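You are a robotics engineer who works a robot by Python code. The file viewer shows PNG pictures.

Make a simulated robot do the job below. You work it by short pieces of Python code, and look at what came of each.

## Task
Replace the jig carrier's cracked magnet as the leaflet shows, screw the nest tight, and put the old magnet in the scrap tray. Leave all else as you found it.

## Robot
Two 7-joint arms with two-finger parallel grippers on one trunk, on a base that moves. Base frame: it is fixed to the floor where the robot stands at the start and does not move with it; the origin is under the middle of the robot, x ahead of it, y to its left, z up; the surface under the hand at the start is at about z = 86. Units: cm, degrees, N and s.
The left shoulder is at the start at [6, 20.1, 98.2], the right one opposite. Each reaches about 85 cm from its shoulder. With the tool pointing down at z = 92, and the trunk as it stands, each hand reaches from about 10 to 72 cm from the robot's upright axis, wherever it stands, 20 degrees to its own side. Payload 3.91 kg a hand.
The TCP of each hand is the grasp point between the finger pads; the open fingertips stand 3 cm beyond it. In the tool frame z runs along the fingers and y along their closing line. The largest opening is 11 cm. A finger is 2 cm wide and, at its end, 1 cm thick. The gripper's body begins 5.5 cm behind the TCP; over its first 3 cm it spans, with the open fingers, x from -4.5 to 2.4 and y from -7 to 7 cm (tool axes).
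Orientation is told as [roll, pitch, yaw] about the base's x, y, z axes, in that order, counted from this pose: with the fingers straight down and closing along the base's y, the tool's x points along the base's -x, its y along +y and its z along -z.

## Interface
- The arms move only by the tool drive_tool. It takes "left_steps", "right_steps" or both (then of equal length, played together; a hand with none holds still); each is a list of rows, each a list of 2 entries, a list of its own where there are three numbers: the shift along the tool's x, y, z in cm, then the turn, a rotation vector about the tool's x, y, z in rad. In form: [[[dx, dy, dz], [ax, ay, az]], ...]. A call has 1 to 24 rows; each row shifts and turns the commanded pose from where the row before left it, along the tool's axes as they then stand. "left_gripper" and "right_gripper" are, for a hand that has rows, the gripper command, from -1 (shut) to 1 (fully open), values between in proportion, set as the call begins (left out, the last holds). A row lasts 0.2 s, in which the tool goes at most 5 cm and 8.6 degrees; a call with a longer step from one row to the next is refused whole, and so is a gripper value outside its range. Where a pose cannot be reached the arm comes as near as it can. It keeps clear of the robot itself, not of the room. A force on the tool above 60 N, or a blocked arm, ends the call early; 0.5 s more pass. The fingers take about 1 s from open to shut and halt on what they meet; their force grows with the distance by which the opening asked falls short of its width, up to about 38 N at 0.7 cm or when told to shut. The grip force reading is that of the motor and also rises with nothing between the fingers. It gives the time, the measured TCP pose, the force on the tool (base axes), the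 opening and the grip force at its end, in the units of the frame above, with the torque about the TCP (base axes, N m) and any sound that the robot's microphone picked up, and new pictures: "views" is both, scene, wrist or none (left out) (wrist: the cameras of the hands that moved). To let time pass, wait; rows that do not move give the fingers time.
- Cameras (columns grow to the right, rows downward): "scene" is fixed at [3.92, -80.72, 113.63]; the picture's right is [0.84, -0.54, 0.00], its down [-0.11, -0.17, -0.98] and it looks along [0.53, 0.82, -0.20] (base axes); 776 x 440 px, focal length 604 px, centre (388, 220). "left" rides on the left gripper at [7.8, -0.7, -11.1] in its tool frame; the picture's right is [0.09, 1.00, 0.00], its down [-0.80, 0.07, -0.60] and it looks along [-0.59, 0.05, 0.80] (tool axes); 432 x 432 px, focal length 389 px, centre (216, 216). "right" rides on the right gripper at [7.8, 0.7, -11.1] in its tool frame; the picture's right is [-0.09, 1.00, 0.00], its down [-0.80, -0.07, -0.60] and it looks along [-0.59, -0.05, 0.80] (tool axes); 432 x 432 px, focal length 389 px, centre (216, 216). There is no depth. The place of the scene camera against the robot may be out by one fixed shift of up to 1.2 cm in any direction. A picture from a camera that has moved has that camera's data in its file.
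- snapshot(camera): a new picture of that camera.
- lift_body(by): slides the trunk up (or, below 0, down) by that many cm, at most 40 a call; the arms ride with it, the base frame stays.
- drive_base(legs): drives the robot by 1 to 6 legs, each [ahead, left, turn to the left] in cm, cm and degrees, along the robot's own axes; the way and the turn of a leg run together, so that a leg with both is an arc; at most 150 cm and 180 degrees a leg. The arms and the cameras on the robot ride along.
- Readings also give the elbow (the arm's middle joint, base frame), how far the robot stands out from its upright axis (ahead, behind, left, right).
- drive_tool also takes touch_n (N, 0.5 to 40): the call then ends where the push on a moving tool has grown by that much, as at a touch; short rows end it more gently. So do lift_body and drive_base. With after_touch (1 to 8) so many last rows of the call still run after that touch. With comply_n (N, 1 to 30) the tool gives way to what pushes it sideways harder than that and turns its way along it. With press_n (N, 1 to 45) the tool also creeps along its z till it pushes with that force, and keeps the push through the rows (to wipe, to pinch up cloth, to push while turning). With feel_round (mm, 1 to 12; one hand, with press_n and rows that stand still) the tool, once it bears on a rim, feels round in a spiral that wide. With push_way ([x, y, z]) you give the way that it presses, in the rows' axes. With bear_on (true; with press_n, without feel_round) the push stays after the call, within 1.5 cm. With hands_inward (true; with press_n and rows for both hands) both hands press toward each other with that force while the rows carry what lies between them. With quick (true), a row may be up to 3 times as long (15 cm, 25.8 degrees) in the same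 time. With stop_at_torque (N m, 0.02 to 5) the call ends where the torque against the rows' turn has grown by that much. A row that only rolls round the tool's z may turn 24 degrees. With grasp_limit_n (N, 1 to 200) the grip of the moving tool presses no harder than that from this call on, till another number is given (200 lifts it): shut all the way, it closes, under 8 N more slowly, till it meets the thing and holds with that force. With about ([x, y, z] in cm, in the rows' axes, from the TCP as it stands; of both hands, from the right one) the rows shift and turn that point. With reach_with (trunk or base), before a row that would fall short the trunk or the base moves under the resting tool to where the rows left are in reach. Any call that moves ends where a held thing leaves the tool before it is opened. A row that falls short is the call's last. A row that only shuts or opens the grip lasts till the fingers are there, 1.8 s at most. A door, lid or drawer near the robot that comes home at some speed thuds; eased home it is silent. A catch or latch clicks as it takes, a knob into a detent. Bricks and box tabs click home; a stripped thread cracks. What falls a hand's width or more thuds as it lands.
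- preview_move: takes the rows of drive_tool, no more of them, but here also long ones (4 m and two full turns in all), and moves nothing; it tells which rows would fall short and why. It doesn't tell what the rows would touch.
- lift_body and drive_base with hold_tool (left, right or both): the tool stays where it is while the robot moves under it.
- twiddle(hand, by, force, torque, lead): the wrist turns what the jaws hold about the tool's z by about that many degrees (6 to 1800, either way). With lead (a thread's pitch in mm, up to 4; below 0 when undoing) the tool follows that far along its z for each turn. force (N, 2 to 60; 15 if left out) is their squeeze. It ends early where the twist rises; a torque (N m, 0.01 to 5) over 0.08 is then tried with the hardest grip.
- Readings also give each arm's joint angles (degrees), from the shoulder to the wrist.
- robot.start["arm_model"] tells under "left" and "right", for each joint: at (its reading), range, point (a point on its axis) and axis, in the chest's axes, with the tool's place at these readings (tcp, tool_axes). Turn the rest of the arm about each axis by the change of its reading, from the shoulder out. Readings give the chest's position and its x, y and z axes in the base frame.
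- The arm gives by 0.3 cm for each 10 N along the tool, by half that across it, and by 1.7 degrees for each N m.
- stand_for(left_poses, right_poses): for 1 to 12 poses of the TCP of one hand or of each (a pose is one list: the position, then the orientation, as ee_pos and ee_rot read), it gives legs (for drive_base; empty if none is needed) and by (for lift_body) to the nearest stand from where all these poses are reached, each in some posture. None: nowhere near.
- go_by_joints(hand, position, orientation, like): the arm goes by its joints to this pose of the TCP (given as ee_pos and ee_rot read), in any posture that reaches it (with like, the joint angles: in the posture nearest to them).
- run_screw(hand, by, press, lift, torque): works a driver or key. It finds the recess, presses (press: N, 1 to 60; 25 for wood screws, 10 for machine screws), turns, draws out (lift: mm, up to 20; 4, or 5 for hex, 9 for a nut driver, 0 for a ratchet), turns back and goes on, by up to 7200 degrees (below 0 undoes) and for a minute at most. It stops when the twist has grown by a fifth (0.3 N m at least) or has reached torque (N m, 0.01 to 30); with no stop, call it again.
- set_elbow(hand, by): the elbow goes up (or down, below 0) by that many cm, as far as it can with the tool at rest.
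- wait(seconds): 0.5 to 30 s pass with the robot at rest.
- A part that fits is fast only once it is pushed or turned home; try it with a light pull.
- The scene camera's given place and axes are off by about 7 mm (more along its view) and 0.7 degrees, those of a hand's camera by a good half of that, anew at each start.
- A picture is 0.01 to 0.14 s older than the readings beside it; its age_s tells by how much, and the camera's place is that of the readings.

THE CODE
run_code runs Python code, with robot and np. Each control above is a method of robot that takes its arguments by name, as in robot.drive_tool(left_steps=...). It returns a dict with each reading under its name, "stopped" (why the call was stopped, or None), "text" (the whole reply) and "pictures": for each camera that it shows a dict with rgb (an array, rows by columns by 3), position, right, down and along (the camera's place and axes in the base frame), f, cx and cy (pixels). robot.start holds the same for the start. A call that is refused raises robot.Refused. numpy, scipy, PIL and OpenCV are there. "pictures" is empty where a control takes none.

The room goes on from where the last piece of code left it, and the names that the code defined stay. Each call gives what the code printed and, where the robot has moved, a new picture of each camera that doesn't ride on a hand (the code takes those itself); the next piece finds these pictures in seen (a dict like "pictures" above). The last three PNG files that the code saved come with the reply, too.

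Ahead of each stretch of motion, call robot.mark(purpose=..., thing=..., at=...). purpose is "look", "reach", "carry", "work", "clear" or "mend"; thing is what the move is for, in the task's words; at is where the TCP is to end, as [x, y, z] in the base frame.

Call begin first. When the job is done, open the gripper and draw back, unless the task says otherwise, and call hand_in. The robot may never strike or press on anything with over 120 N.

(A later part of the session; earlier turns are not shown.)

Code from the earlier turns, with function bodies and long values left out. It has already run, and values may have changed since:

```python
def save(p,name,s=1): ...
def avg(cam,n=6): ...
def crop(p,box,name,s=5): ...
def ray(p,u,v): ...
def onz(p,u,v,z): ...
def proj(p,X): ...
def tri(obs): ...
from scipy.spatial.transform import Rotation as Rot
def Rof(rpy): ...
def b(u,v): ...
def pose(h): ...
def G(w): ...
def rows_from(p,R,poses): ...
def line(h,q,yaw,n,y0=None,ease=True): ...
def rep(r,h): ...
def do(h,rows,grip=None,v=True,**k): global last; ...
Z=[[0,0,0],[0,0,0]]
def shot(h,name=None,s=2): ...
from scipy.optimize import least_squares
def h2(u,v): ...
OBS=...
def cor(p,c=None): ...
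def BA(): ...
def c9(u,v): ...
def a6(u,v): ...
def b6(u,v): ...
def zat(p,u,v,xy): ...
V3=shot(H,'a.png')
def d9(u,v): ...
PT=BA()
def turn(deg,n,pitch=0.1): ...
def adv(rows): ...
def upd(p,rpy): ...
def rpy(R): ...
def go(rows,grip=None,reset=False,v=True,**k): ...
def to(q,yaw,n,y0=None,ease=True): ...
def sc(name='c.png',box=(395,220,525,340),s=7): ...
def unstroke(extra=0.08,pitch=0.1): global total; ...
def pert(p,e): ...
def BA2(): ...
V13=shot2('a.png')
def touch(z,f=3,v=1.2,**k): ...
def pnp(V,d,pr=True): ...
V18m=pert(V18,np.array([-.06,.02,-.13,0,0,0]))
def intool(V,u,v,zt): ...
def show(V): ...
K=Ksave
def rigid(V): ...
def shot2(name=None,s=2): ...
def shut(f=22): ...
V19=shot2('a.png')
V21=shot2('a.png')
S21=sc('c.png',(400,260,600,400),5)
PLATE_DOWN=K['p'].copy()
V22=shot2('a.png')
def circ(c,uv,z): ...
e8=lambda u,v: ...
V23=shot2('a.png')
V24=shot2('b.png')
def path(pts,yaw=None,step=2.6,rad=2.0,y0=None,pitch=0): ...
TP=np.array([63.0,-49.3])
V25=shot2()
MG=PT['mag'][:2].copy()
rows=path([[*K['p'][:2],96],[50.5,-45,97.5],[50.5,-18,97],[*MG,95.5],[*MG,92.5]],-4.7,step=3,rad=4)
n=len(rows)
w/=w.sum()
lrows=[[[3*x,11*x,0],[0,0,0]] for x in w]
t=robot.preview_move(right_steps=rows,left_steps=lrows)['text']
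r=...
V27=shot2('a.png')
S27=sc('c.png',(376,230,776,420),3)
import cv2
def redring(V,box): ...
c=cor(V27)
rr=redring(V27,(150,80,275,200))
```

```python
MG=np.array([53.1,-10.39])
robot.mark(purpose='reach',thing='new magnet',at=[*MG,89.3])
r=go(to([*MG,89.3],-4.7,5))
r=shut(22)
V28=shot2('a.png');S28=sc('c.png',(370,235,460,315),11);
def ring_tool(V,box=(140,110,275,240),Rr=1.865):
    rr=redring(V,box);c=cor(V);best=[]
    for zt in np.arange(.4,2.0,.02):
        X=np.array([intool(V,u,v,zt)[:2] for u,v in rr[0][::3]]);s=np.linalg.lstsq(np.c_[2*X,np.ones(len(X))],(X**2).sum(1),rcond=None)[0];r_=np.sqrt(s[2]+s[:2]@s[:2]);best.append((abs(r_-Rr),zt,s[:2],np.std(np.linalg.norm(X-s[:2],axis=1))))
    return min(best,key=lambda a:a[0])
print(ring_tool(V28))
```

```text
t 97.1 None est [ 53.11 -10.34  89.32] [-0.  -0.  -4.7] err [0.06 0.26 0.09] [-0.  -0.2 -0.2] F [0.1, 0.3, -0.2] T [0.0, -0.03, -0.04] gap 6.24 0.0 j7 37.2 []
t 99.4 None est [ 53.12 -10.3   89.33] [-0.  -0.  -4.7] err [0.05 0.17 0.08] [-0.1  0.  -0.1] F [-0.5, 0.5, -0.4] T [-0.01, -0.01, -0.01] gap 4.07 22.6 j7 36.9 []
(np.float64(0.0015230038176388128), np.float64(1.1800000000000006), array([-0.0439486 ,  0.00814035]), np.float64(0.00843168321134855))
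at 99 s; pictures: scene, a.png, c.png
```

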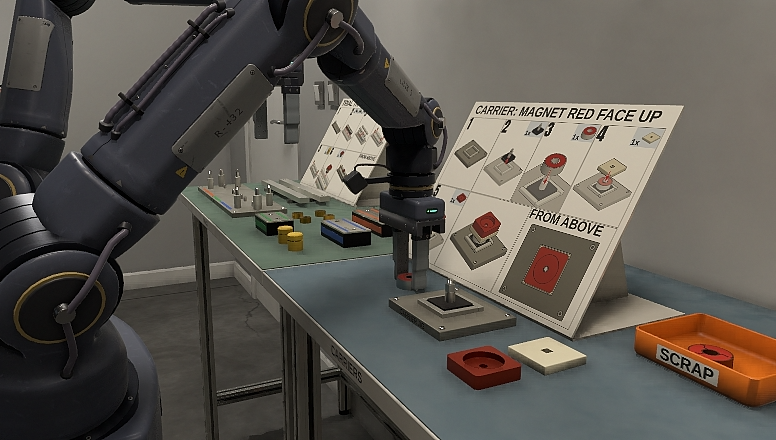

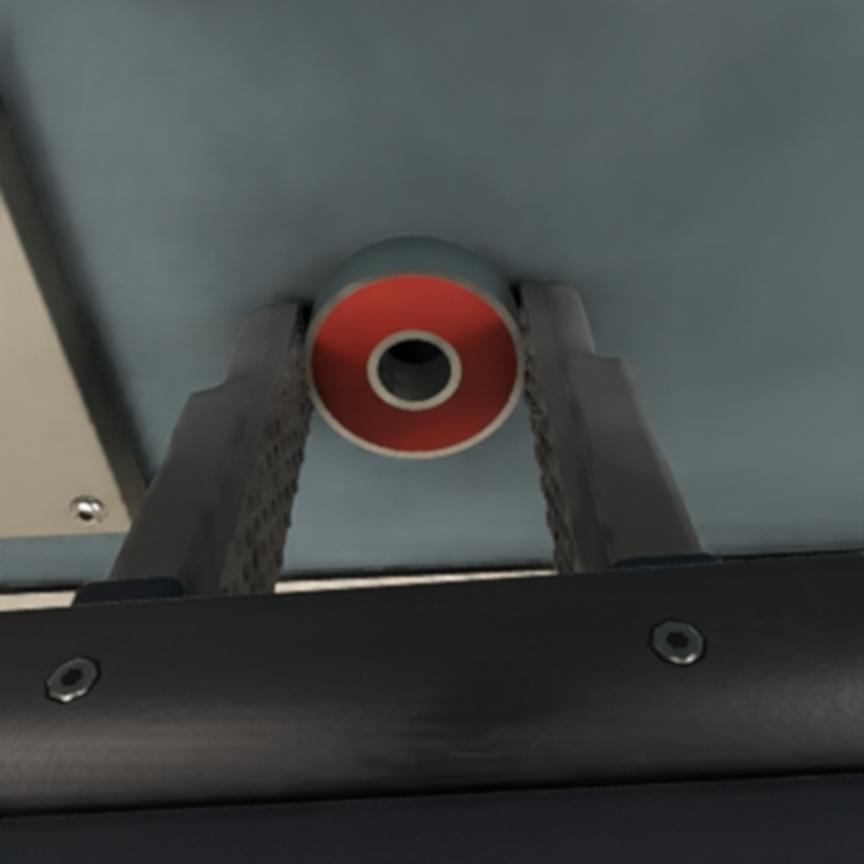

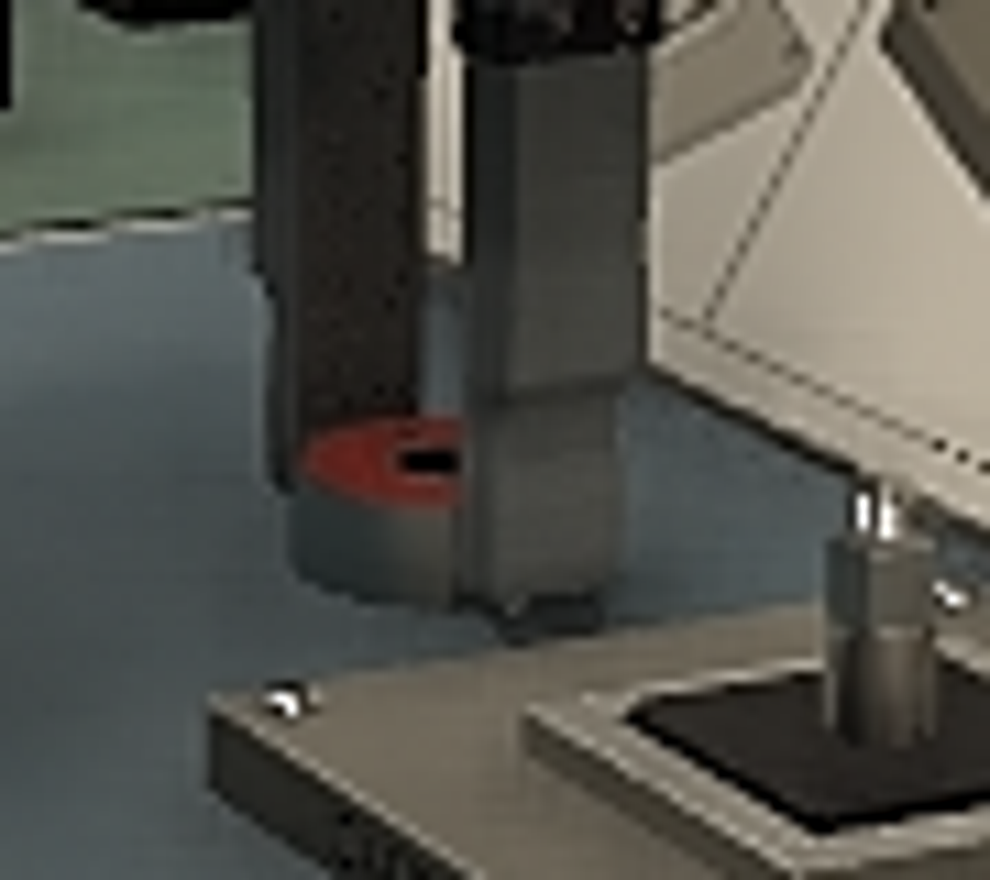

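```python
robot.mark(purpose='carry',thing='new magnet',at=[50.2,-23.07,91.3])
r=go(path([[*K['p'][:2],96.3],[50.24,-23.03,96.3],[50.24,-23.03,95.0]],-4.7,step=2.2,rad=4))
V29=shot2('a.png');S29=sc('c.png',(410,240,500,320),12);print(ring_tool(V29));save(V25,'b.png',2)
```

```text
t 101.7 None est [ 50.25 -23.01  94.97] [-0.   0.  -4.7] err [ 0.07  0.08 -0.17] [-0.1  0.1 -0.1] F [-0.5, 0.7, -2.3] T [0.01, -0.02, 0.02] gap 4.07 22.6 j7 21.6 []
(np.float64(0.0005120694660156744), np.float64(1.2000000000000006), array([-0.05455779,  0.005385  ]), np.float64(0.010291869105735218))
at 102 s; pictures: scene, a.png, c.png, b.png
```

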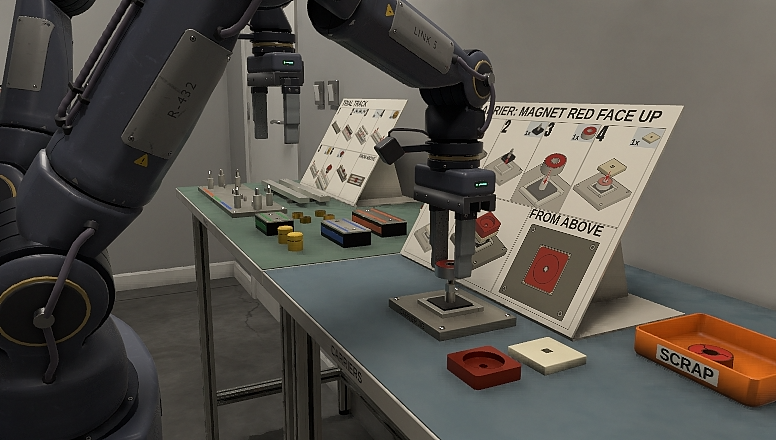

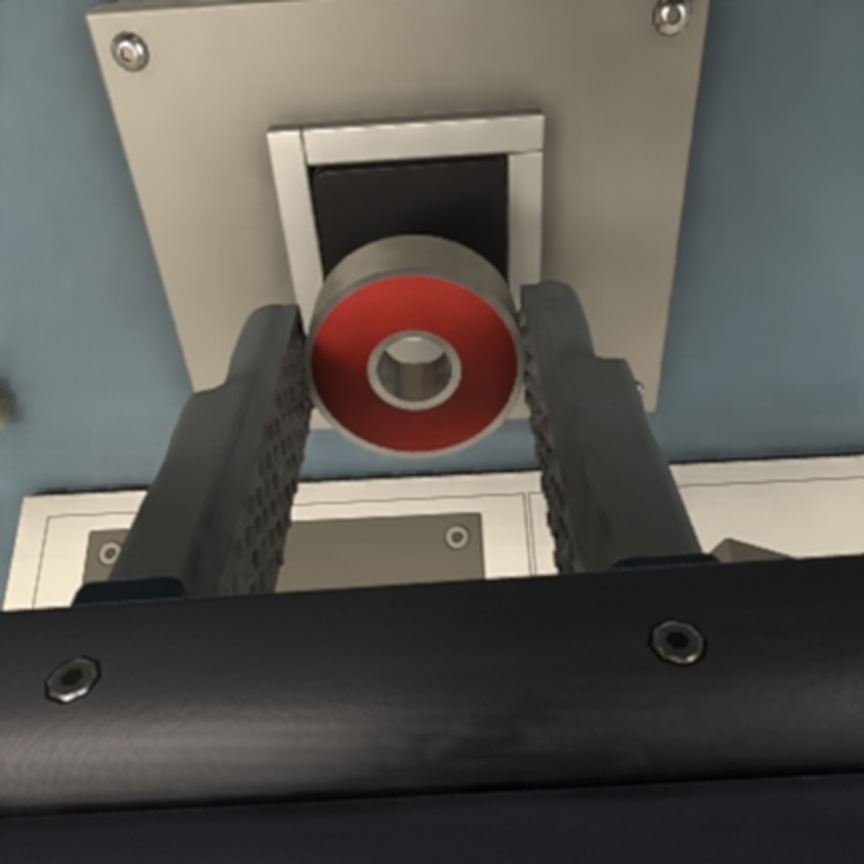

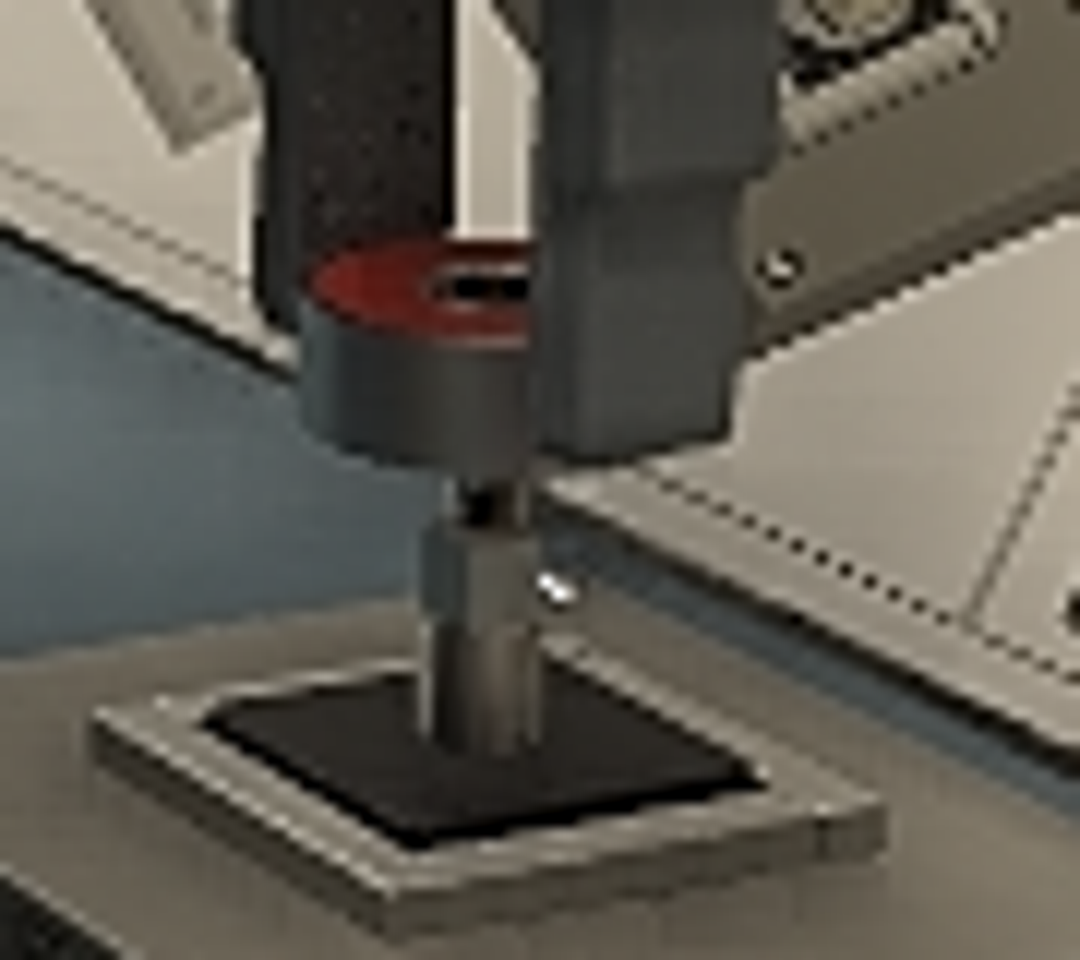

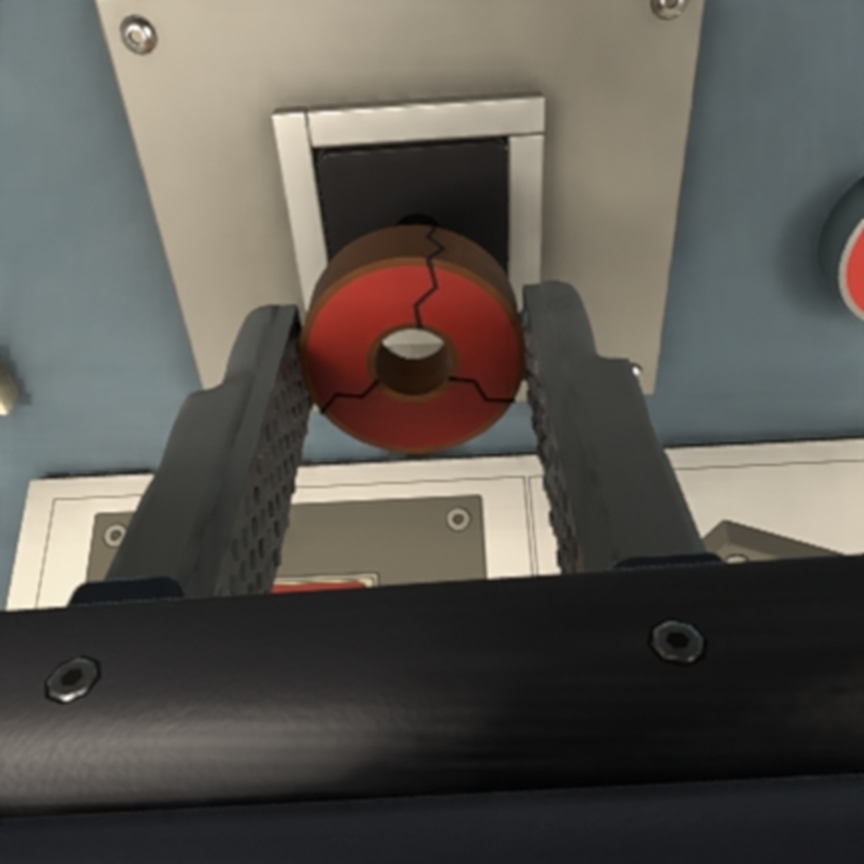

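```python
OBS['rA']=[];OBS['rD']=[]
for V,d in [(V22,{'A':(129,65.5),'D':(692,27),'B':(231.5,432),'l2':(464,559.5),'rA':(273,148),'rD':(558,130),'stud':(422.75,343.25)}),
 (V23,{'A':(60,82),'D':(725,37.5),'rA':(230,181),'rD':(566,159),'stud':(407,409)}),
 (V24,{'A':(83.5,70),'D':(705.5,29),'rA':(242,162),'rD':(557,142),'stud':(408,376)}),
 (V25,{'A':(138.5,34),'rA':(273,114),'rD':(545,96),'l2':(458,518.5),'l1':(114,535),'lc':(30,480)}),
 (V29,{'A':(129.5,50.5),'D':(671.5,15),'rA':(268,132),'rD':(544,114),'l2':(456.5,537),'l1':(109.5,552.5),'lc':(23,497)}),
 (V19,{'A':(96,75),'D':(706,34),'rA':(251,164),'rD':(561,146)}),(V18m,{'rA':(274,131),'rD':(551,115)}),(V3,{'rD':(257,153)}),(V13,{'rD':(264,148)})]:
    for n,q in d.items(): OBS[n].append((V,*h2(*q)))
BA2()
for V in (V23,V24,V25,V29):
    q=pert(V,V['e']);_,zt,xy,_=ring_tool(V);print(zt,xy,(q['tp']+q['tR']@[*xy,zt+1.5]).round(2))
```

```text
left [0.1  0.44 0.31] [ 0.03 -0.43 -0.26]
right [0.28 0.13 0.3 ] [-0.08  0.17  0.36]
scene [-0.36 -0.64  1.43] [ 0.03  0.18 -0.06]
rms 0.7011325717733676 2.7499944536340593
A [ 44.98 -28.14  87.94]
B [ 54.19 -29.18  87.95]
C [ 55.5  -18.    87.95]
D [ 46.27 -16.97  87.94]
lc [ 56.67 -36.9   87.2 ]
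l1 [ 57.93 -33.98  88.94]
l2 [ 59.15 -23.46  88.94]
stud [ 50.24 -23.07  91.64]
cA [ 44.19 -28.8   87.88]
cB [ 54.84 -30.02  87.92]
mag [ 53.1  -10.52  88.09]
ll [61.47  4.53 87.07]
rA [ 46.9  -25.63  88.62]
rD [ 47.65 -19.76  88.37]
[ 38.1  -42.33 105.26] [ 38.1  -42.27 105.25] [0.21 0.2  0.09]
[ 47.23 -26.54 103.24] [ 47.21 -26.54 103.1 ] [  0.06   0.16 -49.85]
[ 50.57 -23.14  98.43] [ 50.62 -23.13  98.3 ] [ -0.28  -0.31 -96.03]
[ 50.22 -23.12  93.57] [ 50.23 -23.02  93.59] [  0.5   -0.12 -96.36]
[ 50.27 -23.14  93.8 ] [ 50.23 -22.96  93.86] [ -0.25   0.32 -66.85]
[ 50.38 -22.93  96.76] [ 50.34 -22.94  96.69] [-9.0000e-02 -1.0000e-02  1.7351e+02]
[ 50.22 -23.03  94.83] [ 50.19 -23.11  94.87] [-0.09  0.12 -4.38]
[ 50.33 -23.05  94.23] [ 50.39 -23.08  94.21] [-0.09 -0.07 -6.58]
[ 50.36 -23.04  96.2 ] [ 50.31 -23.02  96.21] [ 0.02  0.06 -6.62]
[ 50.27 -23.06  93.98] [ 50.19 -23.03  93.97] [-4.00e-02  1.30e-01 -9.68e+01]
[ 50.21 -23.08  93.97] [ 50.08 -23.19  93.99] [-0.11 -0.05 -4.82]
[ 50.33 -23.03  91.15] [ 50.41 -23.    91.22] [ 0.1   0.02 -4.81]
[ 50.35 -23.    92.32] [ 50.37 -22.99  92.34] [ 0.09  0.04 -4.75]
[ 50.38 -23.02  95.32] [ 50.43 -23.1   95.35] [-0.03 -0.05 -4.72]
[ 50.25 -23.01  94.97] [ 50.22 -23.01  94.82] [ 0.01 -0.02 -4.74]
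[ 50.21 -23.06  92.52] [ 50.23 -23.06  92.56] [-0.01  0.05 -4.78]
[ 50.32 -23.05  93.86] [ 50.36 -23.08  93.91] [-1.3000e-01 -8.0000e-02  1.7331e+02]
[ 50.33 -23.05  94.01] [ 50.33 -23.03  93.97] [-2.000e-02 -5.000e-02  1.733e+02]
0.5000000000000001 [0.50102793 0.03678089] [ 49.91 -22.91  89.23]
0.5200000000000001 [0.4930288 0.0400026] [ 49.88 -22.9   90.32]
0.5400000000000001 [0.48337724 0.03445111] [ 49.96 -23.03  93.31]
1.1800000000000006 [-0.04089187 -0.00506154] [ 50.26 -23.02  92.14]
at 102 s; pictures: none, as the robot has not moved
```

```python
K['p']=np.array([50.23,-23.01,94.84])
r=go(to([50.18,-23.05,94.2],-4.7,2),v=False)
r=touch(90.9,4,v=1.5)
V30=shot2('a.png');S30=sc('c.png',(410,240,500,320),12);print(ring_tool(V30))
```

```text
t 105.4 stopped in row 12 (right hand): the force on the tool changed by as much as was asked; the commanded pose now lies on the row's line, as far along as the tool got est [ 50.22 -22.99  91.33] [-0.   0.  -4.7] err [0.04 0.03 0.43] [-0.1 -0.  -0.1] F [-0.7, -0.8, -1.2] T [0.03, 0.0, 0.0] gap 4.05 22.2 j7 22.4 []
(np.float64(0.0009967236225838505), np.float64(1.1800000000000006), array([-0.0476281 , -0.00352055]), np.float64(0.00916968732409638))
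at 105 s; pictures: scene, a.png, c.png
```

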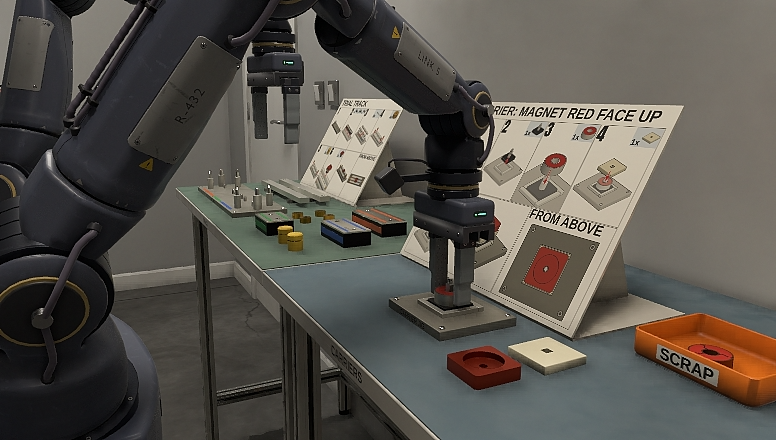

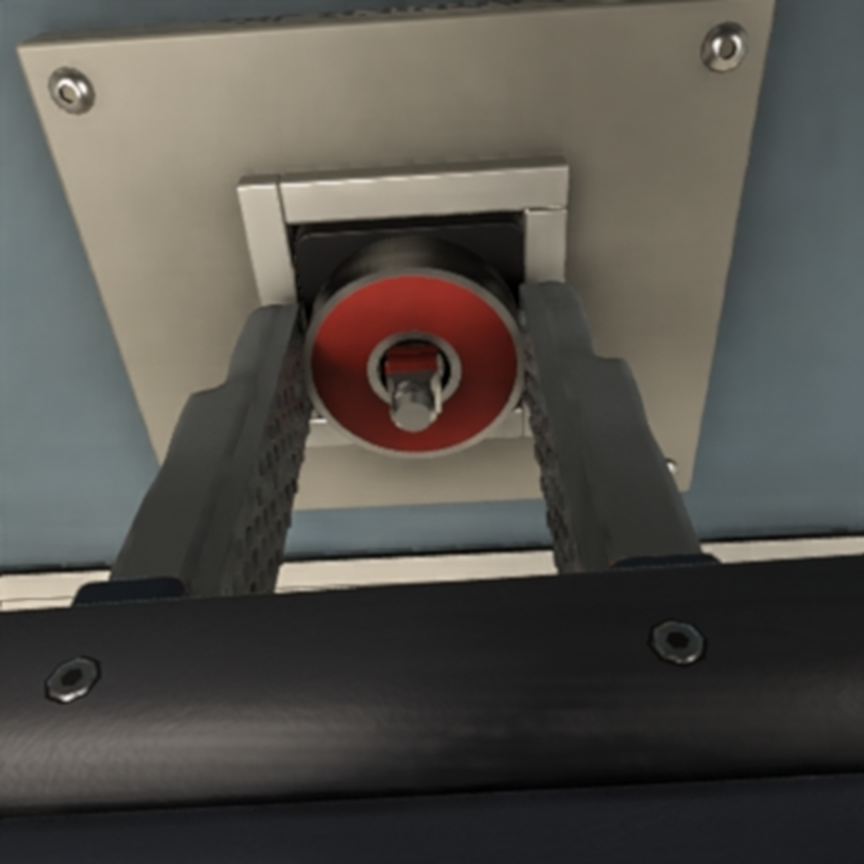

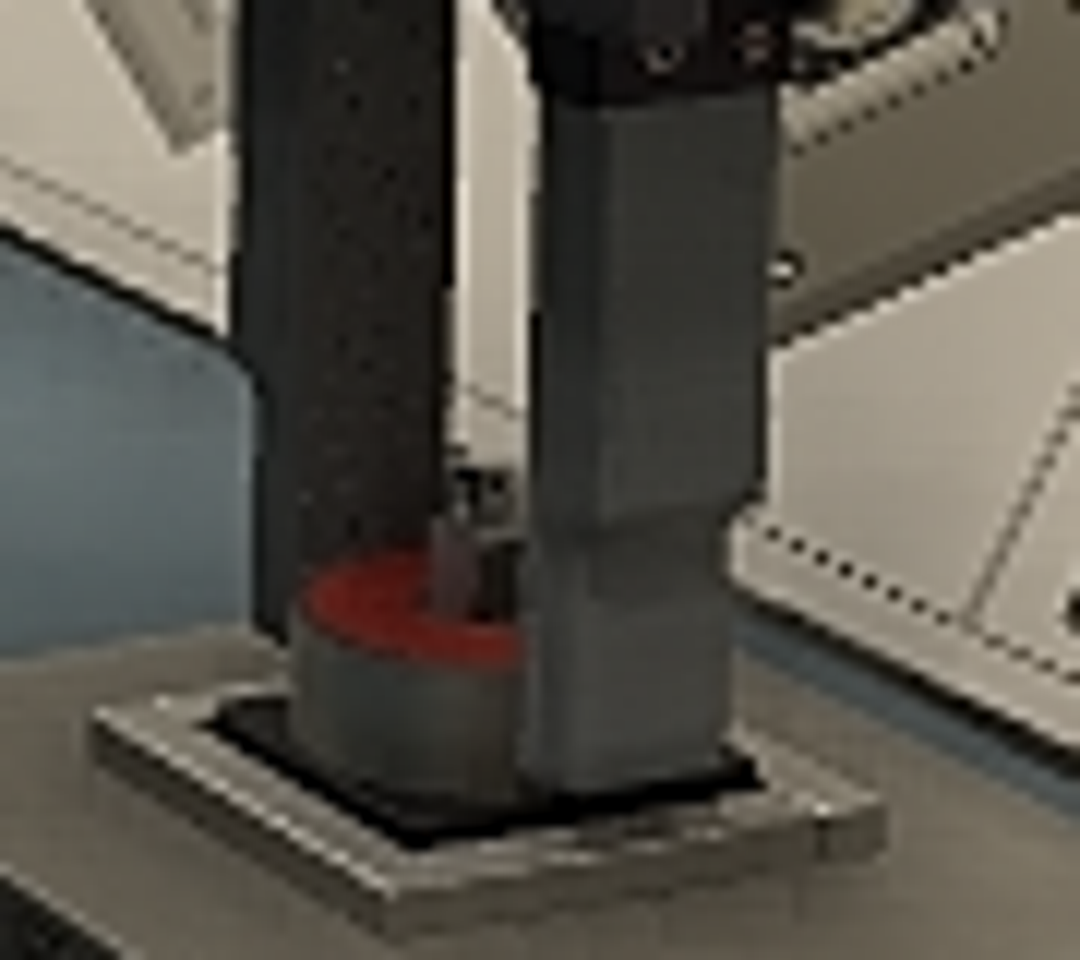

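```python
q=pnp(V30,{'A':(71,90),'D':(724.5,46),'rA':(238,185),'rD':(569,165)})
K['p']=.3*K['p']+.7*q['tp']
robot.mark(purpose='clear',thing='new magnet',at=[*K['p'][:2],96])
go([Z],grip=G(7.4),v=False)
robot.mark(purpose='reach',thing='cream plate',at=[*PLATE_DOWN[:2],89.25])
r=go(path([[*K['p'][:2],97],[*PLATE_DOWN[:2],96],[*PLATE_DOWN[:2],91.2]],-4.7,step=3,rad=4))
V31=shot2('a.png');S31=sc('c.png',(390,240,600,400),5)
```

```text
pnp [ 50.24 -23.04  91.39] [ 0.    0.01 -4.79] K [ 50.18 -23.02  91.33] rms 0.52
t 108.4 None est [ 50.68 -38.7   91.12] [ 0.   0.  -4.7] err [ 0.13 -0.03 -0.39] [ 0.   0.1 -0.1] F [0.3, 0.8, 1.0] T [0.03, -0.01, -0.02] gap 7.36 0.0 j7 -1.0 []
at 108 s; pictures: scene, a.png, c.png
```

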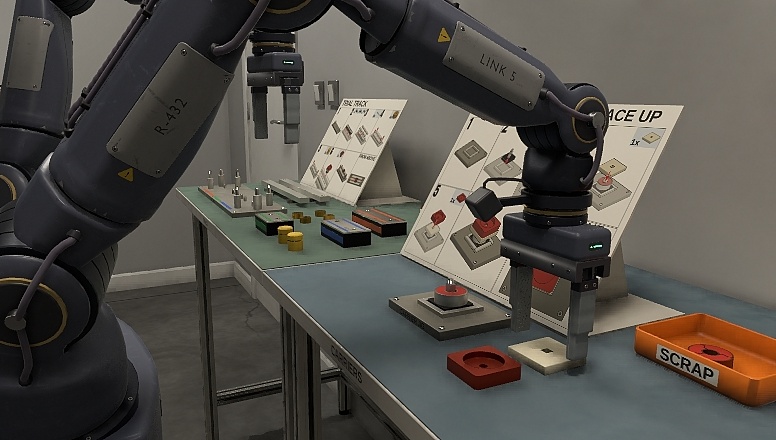

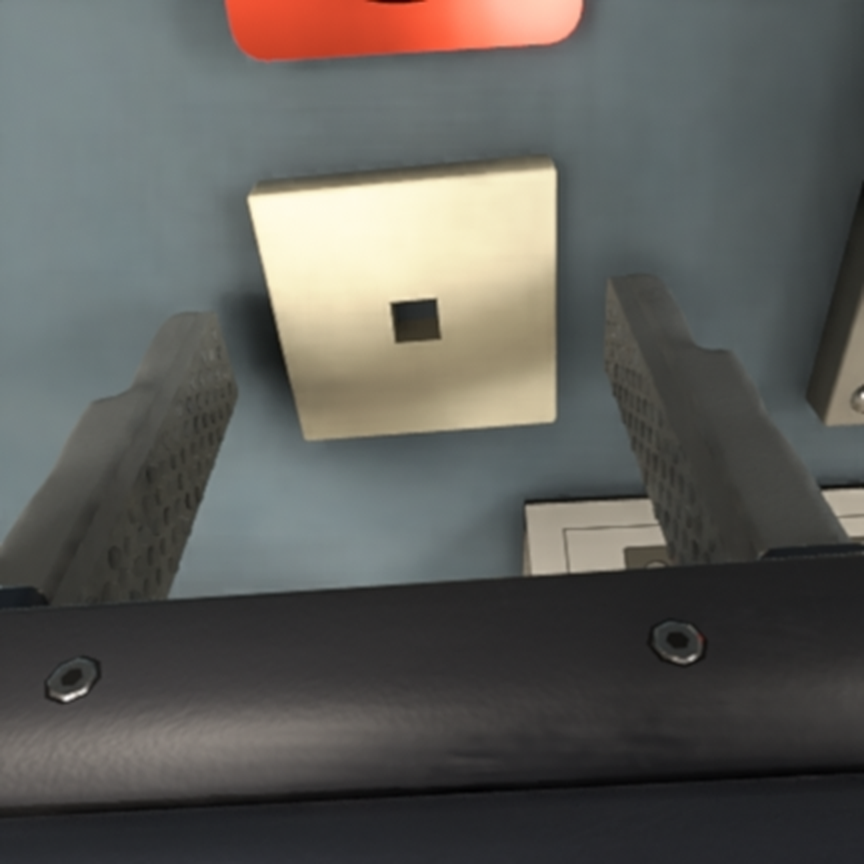

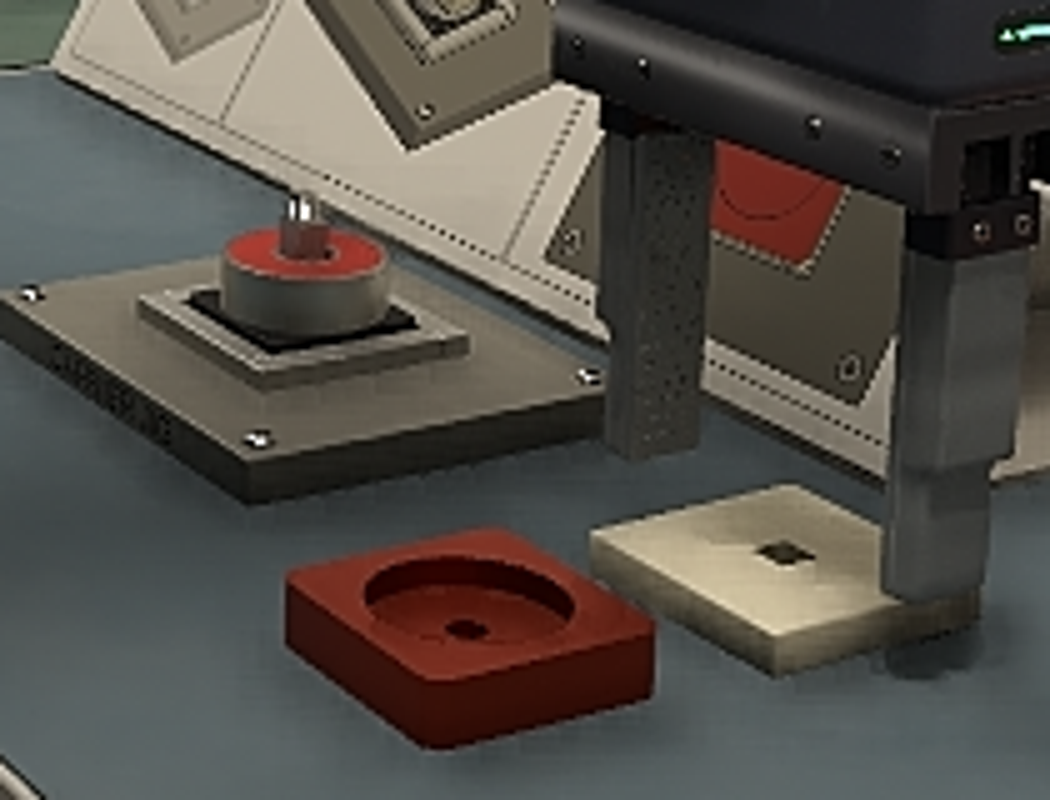

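```python
def sq(V,uv,side=5.70,tilt=False):
    c=cor(V);h=side/2;L=np.array([[h,-h,0],[h,h,0],[-h,h,0],[-h,-h,0]])
    def f(x):
        X=(Rot.from_rotvec(np.radians(x[3:])).apply(L)+x[:3])@V['tR'].T+V['tp']
        return np.r_[np.ravel([proj(c,a)-h2(*u) for a,u in zip(X,uv)]),x[3:5]*(.01 if tilt else 10)]
    s=least_squares(f,[0,0,1.5,0,0,0]);print('sq',s.x.round(2),np.abs(s.fun).max().round(2));return s.x
x0=sq(V21,[(228.5,232),(570,199),(565.5,467),(294,486)])
x1=sq(V31,[(248,198),(557,168),(555.5,421),(304.5,440)])
T=K['p']+K['R']@np.array([x1[0]-x0[0],x1[1]-x0[1],x1[2]-x0[2]-.12]);print(T)
assert np.linalg.norm(T-PLATE_DOWN)<.6
r=go(to(T,-4.7-(x1[5]-x0[5]),4))
r=shut(22)
V32=shot2('a.png')
```

```text
sq [-0.08 -0.    1.55  0.    0.01 -0.01] 0.77
sq [-0.11  0.01  3.21  0.    0.    0.  ] 0.55
[ 50.70874183 -38.68549409  89.58072211]
t 109.6 None est [ 50.71 -38.65  89.58] [ 0.   0.  -4.7] err [0.03 0.19 0.01] [-0.  -0.  -0.1] F [-0.2, -0.6, -0.6] T [-0.02, 0.04, -0.01] gap 7.36 0.1 j7 -0.6 []
t 112.2 None est [ 50.7  -38.67  89.58] [ 0.  -0.  -4.7] err [-0.09 -0.12 -0.01] [ 0.4 -0.1 -0.1] F [0.1, 0.1, -0.6] T [0.0, -0.03, -0.01] gap 5.69 22.6 j7 -1.1 []
at 112 s; pictures: scene, a.png
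```

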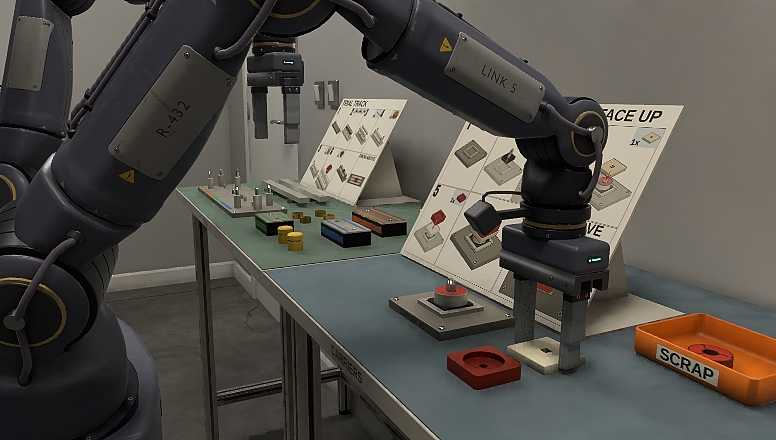

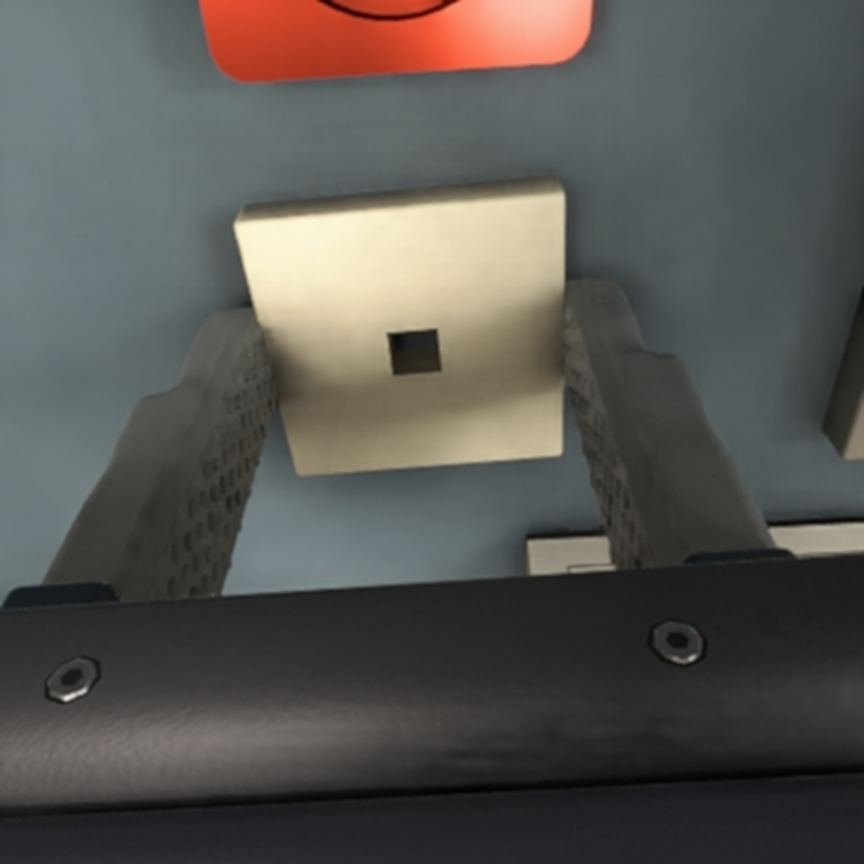

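```python
x2=sq(V32,[(234,224),(566,193),(562.5,456),(298,475)])
S32=sc('c.png',(500,310,600,390),11);crop(S21,(500,310,600,390),'b.png',11)
```

```text
sq [-0.13 -0.    1.98 -0.    0.01 -0.01] 0.39
at 112 s; pictures: c.png, b.png
```

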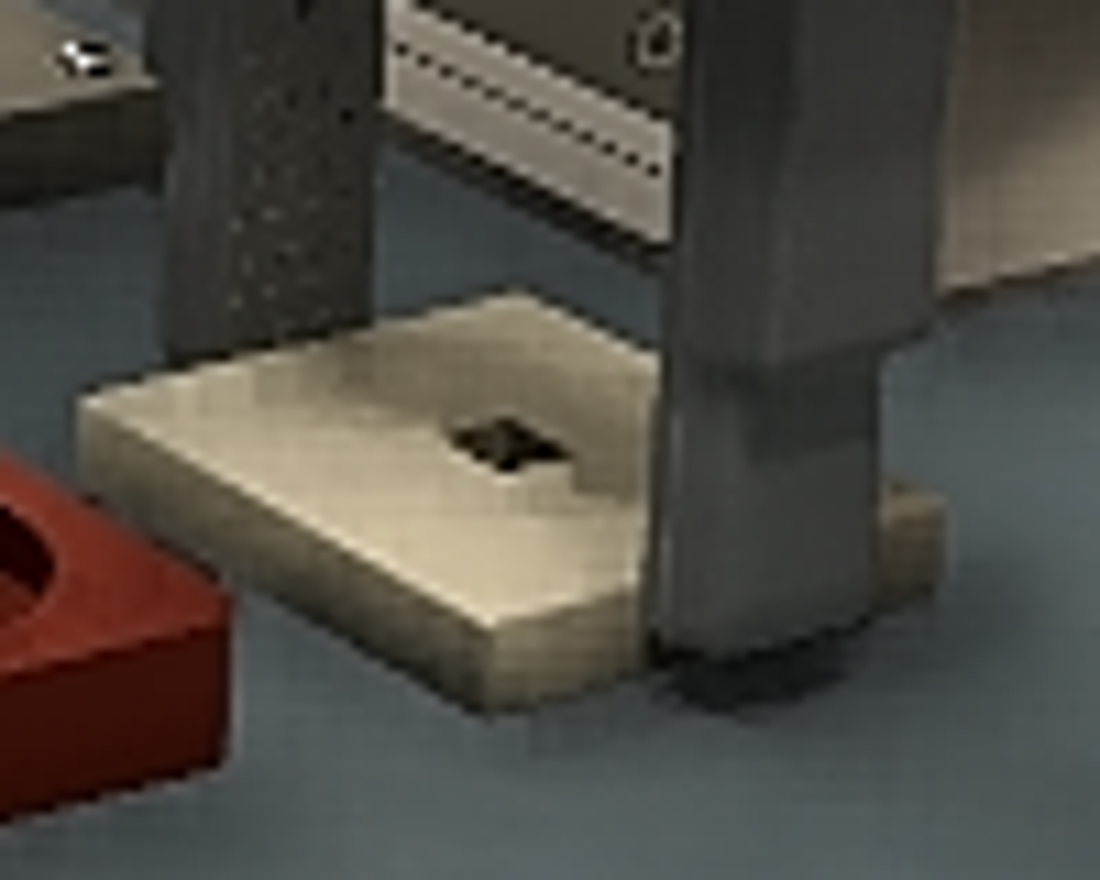

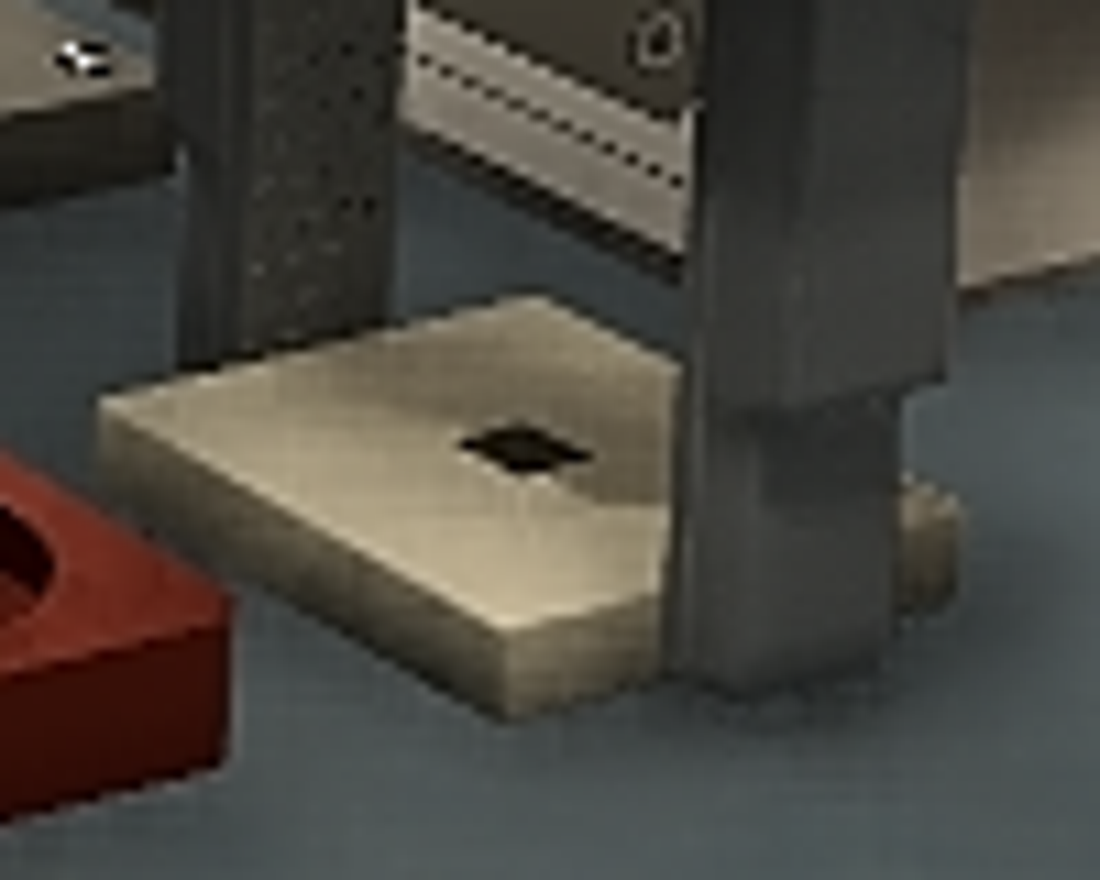

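```python
c=cor(q);print('stud now',onz(c,*h2(414,415),91.64),[onz(c,*h2(*u),91.0).round(2) for u in [(386,376),(441,372),(443,414)]])
robot.mark(purpose='carry',thing='cream plate',at=[50.2,-23.07,93.0])
r=go(path([[*K['p'][:2],96.4],[50.2,-23.07,96.4],[50.2,-23.07,95.2]],-6.3,step=2.0,rad=4)+[Z])
V33=shot2('a.png');S33=sc('c.png',(410,240,500,320),12)
```

```text
stud now [ 50.28098658 -23.03960343  91.64      ] [array([ 49.83, -23.45,  91.  ]), array([ 49.92, -22.5 ,  91.  ]), array([ 50.8 , -22.62,  91.  ])]
t 115.0 None est [ 50.19 -23.09  95.21] [ 0.   0.  -6.3] err [-0.03 -0.09  0.04] [ 0.2  0.2 -0. ] F [-0.7, 0.7, -0.8] T [0.0, 0.03, 0.02] gap 5.69 22.0 j7 22.2 []
at 115 s; pictures: scene, a.png, c.png
```

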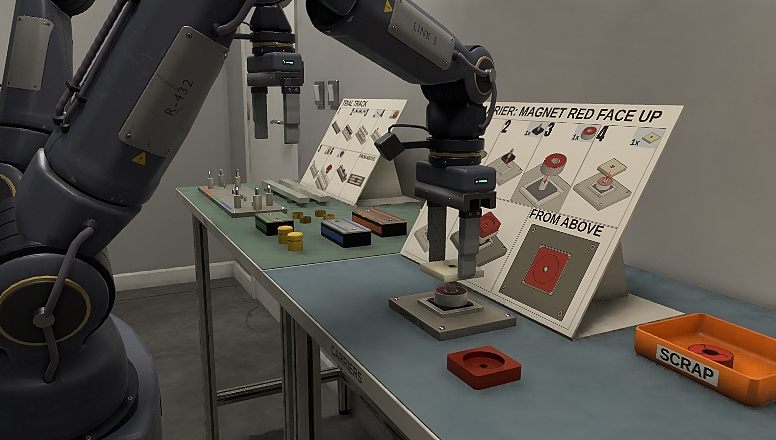

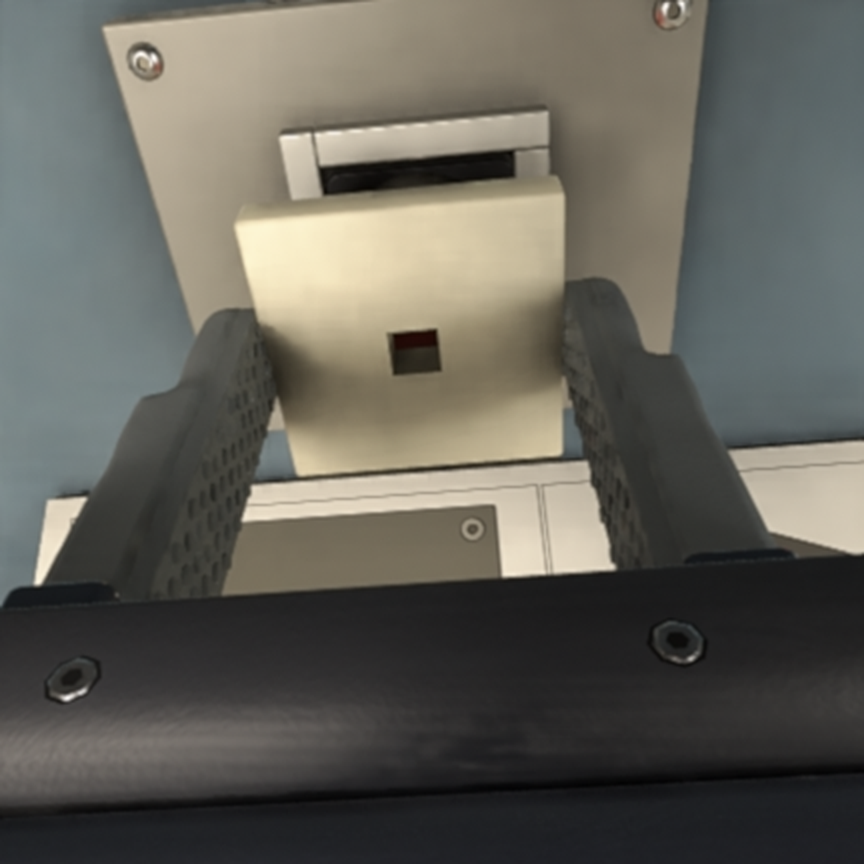

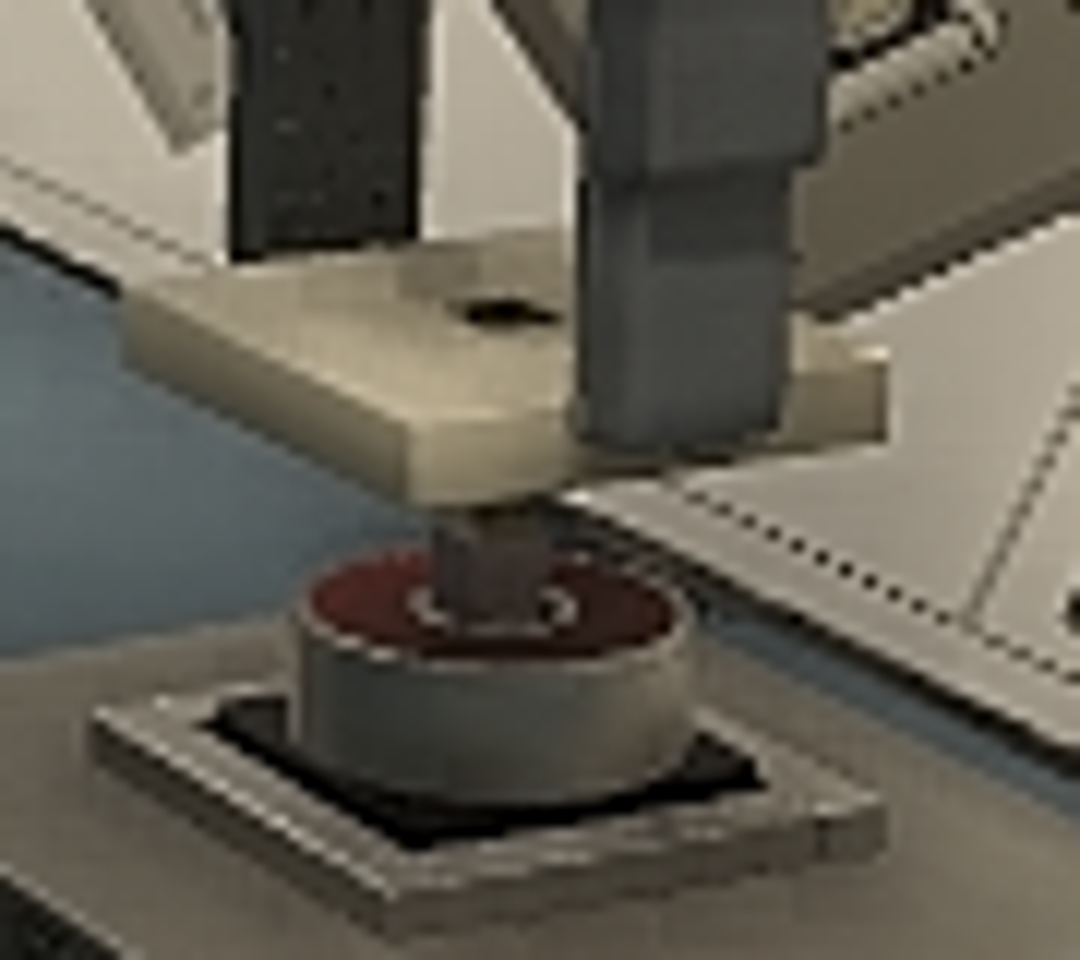

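```python
q=pnp(V33,{'A':(145,61),'D':(672.5,10.5),'rA':(280,135),'rD':(549,110),'l2':(472,528.5),'lc':(48,500)})
q19=pnp(V19,{'A':(96,75),'D':(706,34),'rA':(251,164),'rD':(561,146)})
h19=q19['tp']+q19['tR']@x0[:3];s19=onz(cor(q19),*h2(412.5,374.5),91.64);hn=q['tp']+q['tR']@x2[:3]
print('hole19',h19,'stud19',s19,'hole now',hn)
STUD=np.array([50.31,-23.04])
d=STUD+.5*(h19-s19)[:2]-hn[:2];print(d)
assert np.linalg.norm(d)<.3
K['p']=q['tp'].copy()
r=go(to([*(K['p'][:2]+d),94.6],-6.5,2))
r=touch(92.5,3,v=1.2)
V34=shot2('a.png');S34=sc('c.png',(410,240,500,320),12)
```

```text
pnp [ 50.07 -23.24  95.23] [ 0.06  0.04 -6.31] K [ 50.19 -23.09  95.21] rms 0.73
pnp [ 50.23 -23.06  92.56] [-0.01  0.04 -4.76] K [ 50.21 -23.06  92.52] rms 0.49
hole19 [ 50.31115164 -23.07398043  91.01018605] stud19 [ 50.19995822 -23.08938331  91.64      ] hole now [ 50.1987697  -23.25383432  93.24766997]
[0.16682701 0.22153576]
t 115.8 None est [ 50.27 -23.    94.6 ] [ 0.   0.  -6.5] err [0.14 0.11 0.02] [0.2 0.2 0.2] F [-0.7, 0.3, -0.6] T [0.0, 0.0, -0.02] gap 5.69 22.2 j7 22.8 []
t 117.3 stopped in row 5 (right hand): the force on the tool changed by as much as was asked; the commanded pose now lies on the row's line, as far along as the tool got est [ 50.31 -22.85  93.9 ] [ 0.   0.  -6.5] err [0.04 0.15 1.4 ] [-0.  -0.1  0.2] F [-0.7, -1.5, -0.6] T [-0.03, 0.01, -0.03] gap 5.69 21.8 j7 23.2 []
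at 117 s; pictures: scene, a.png, c.png
```

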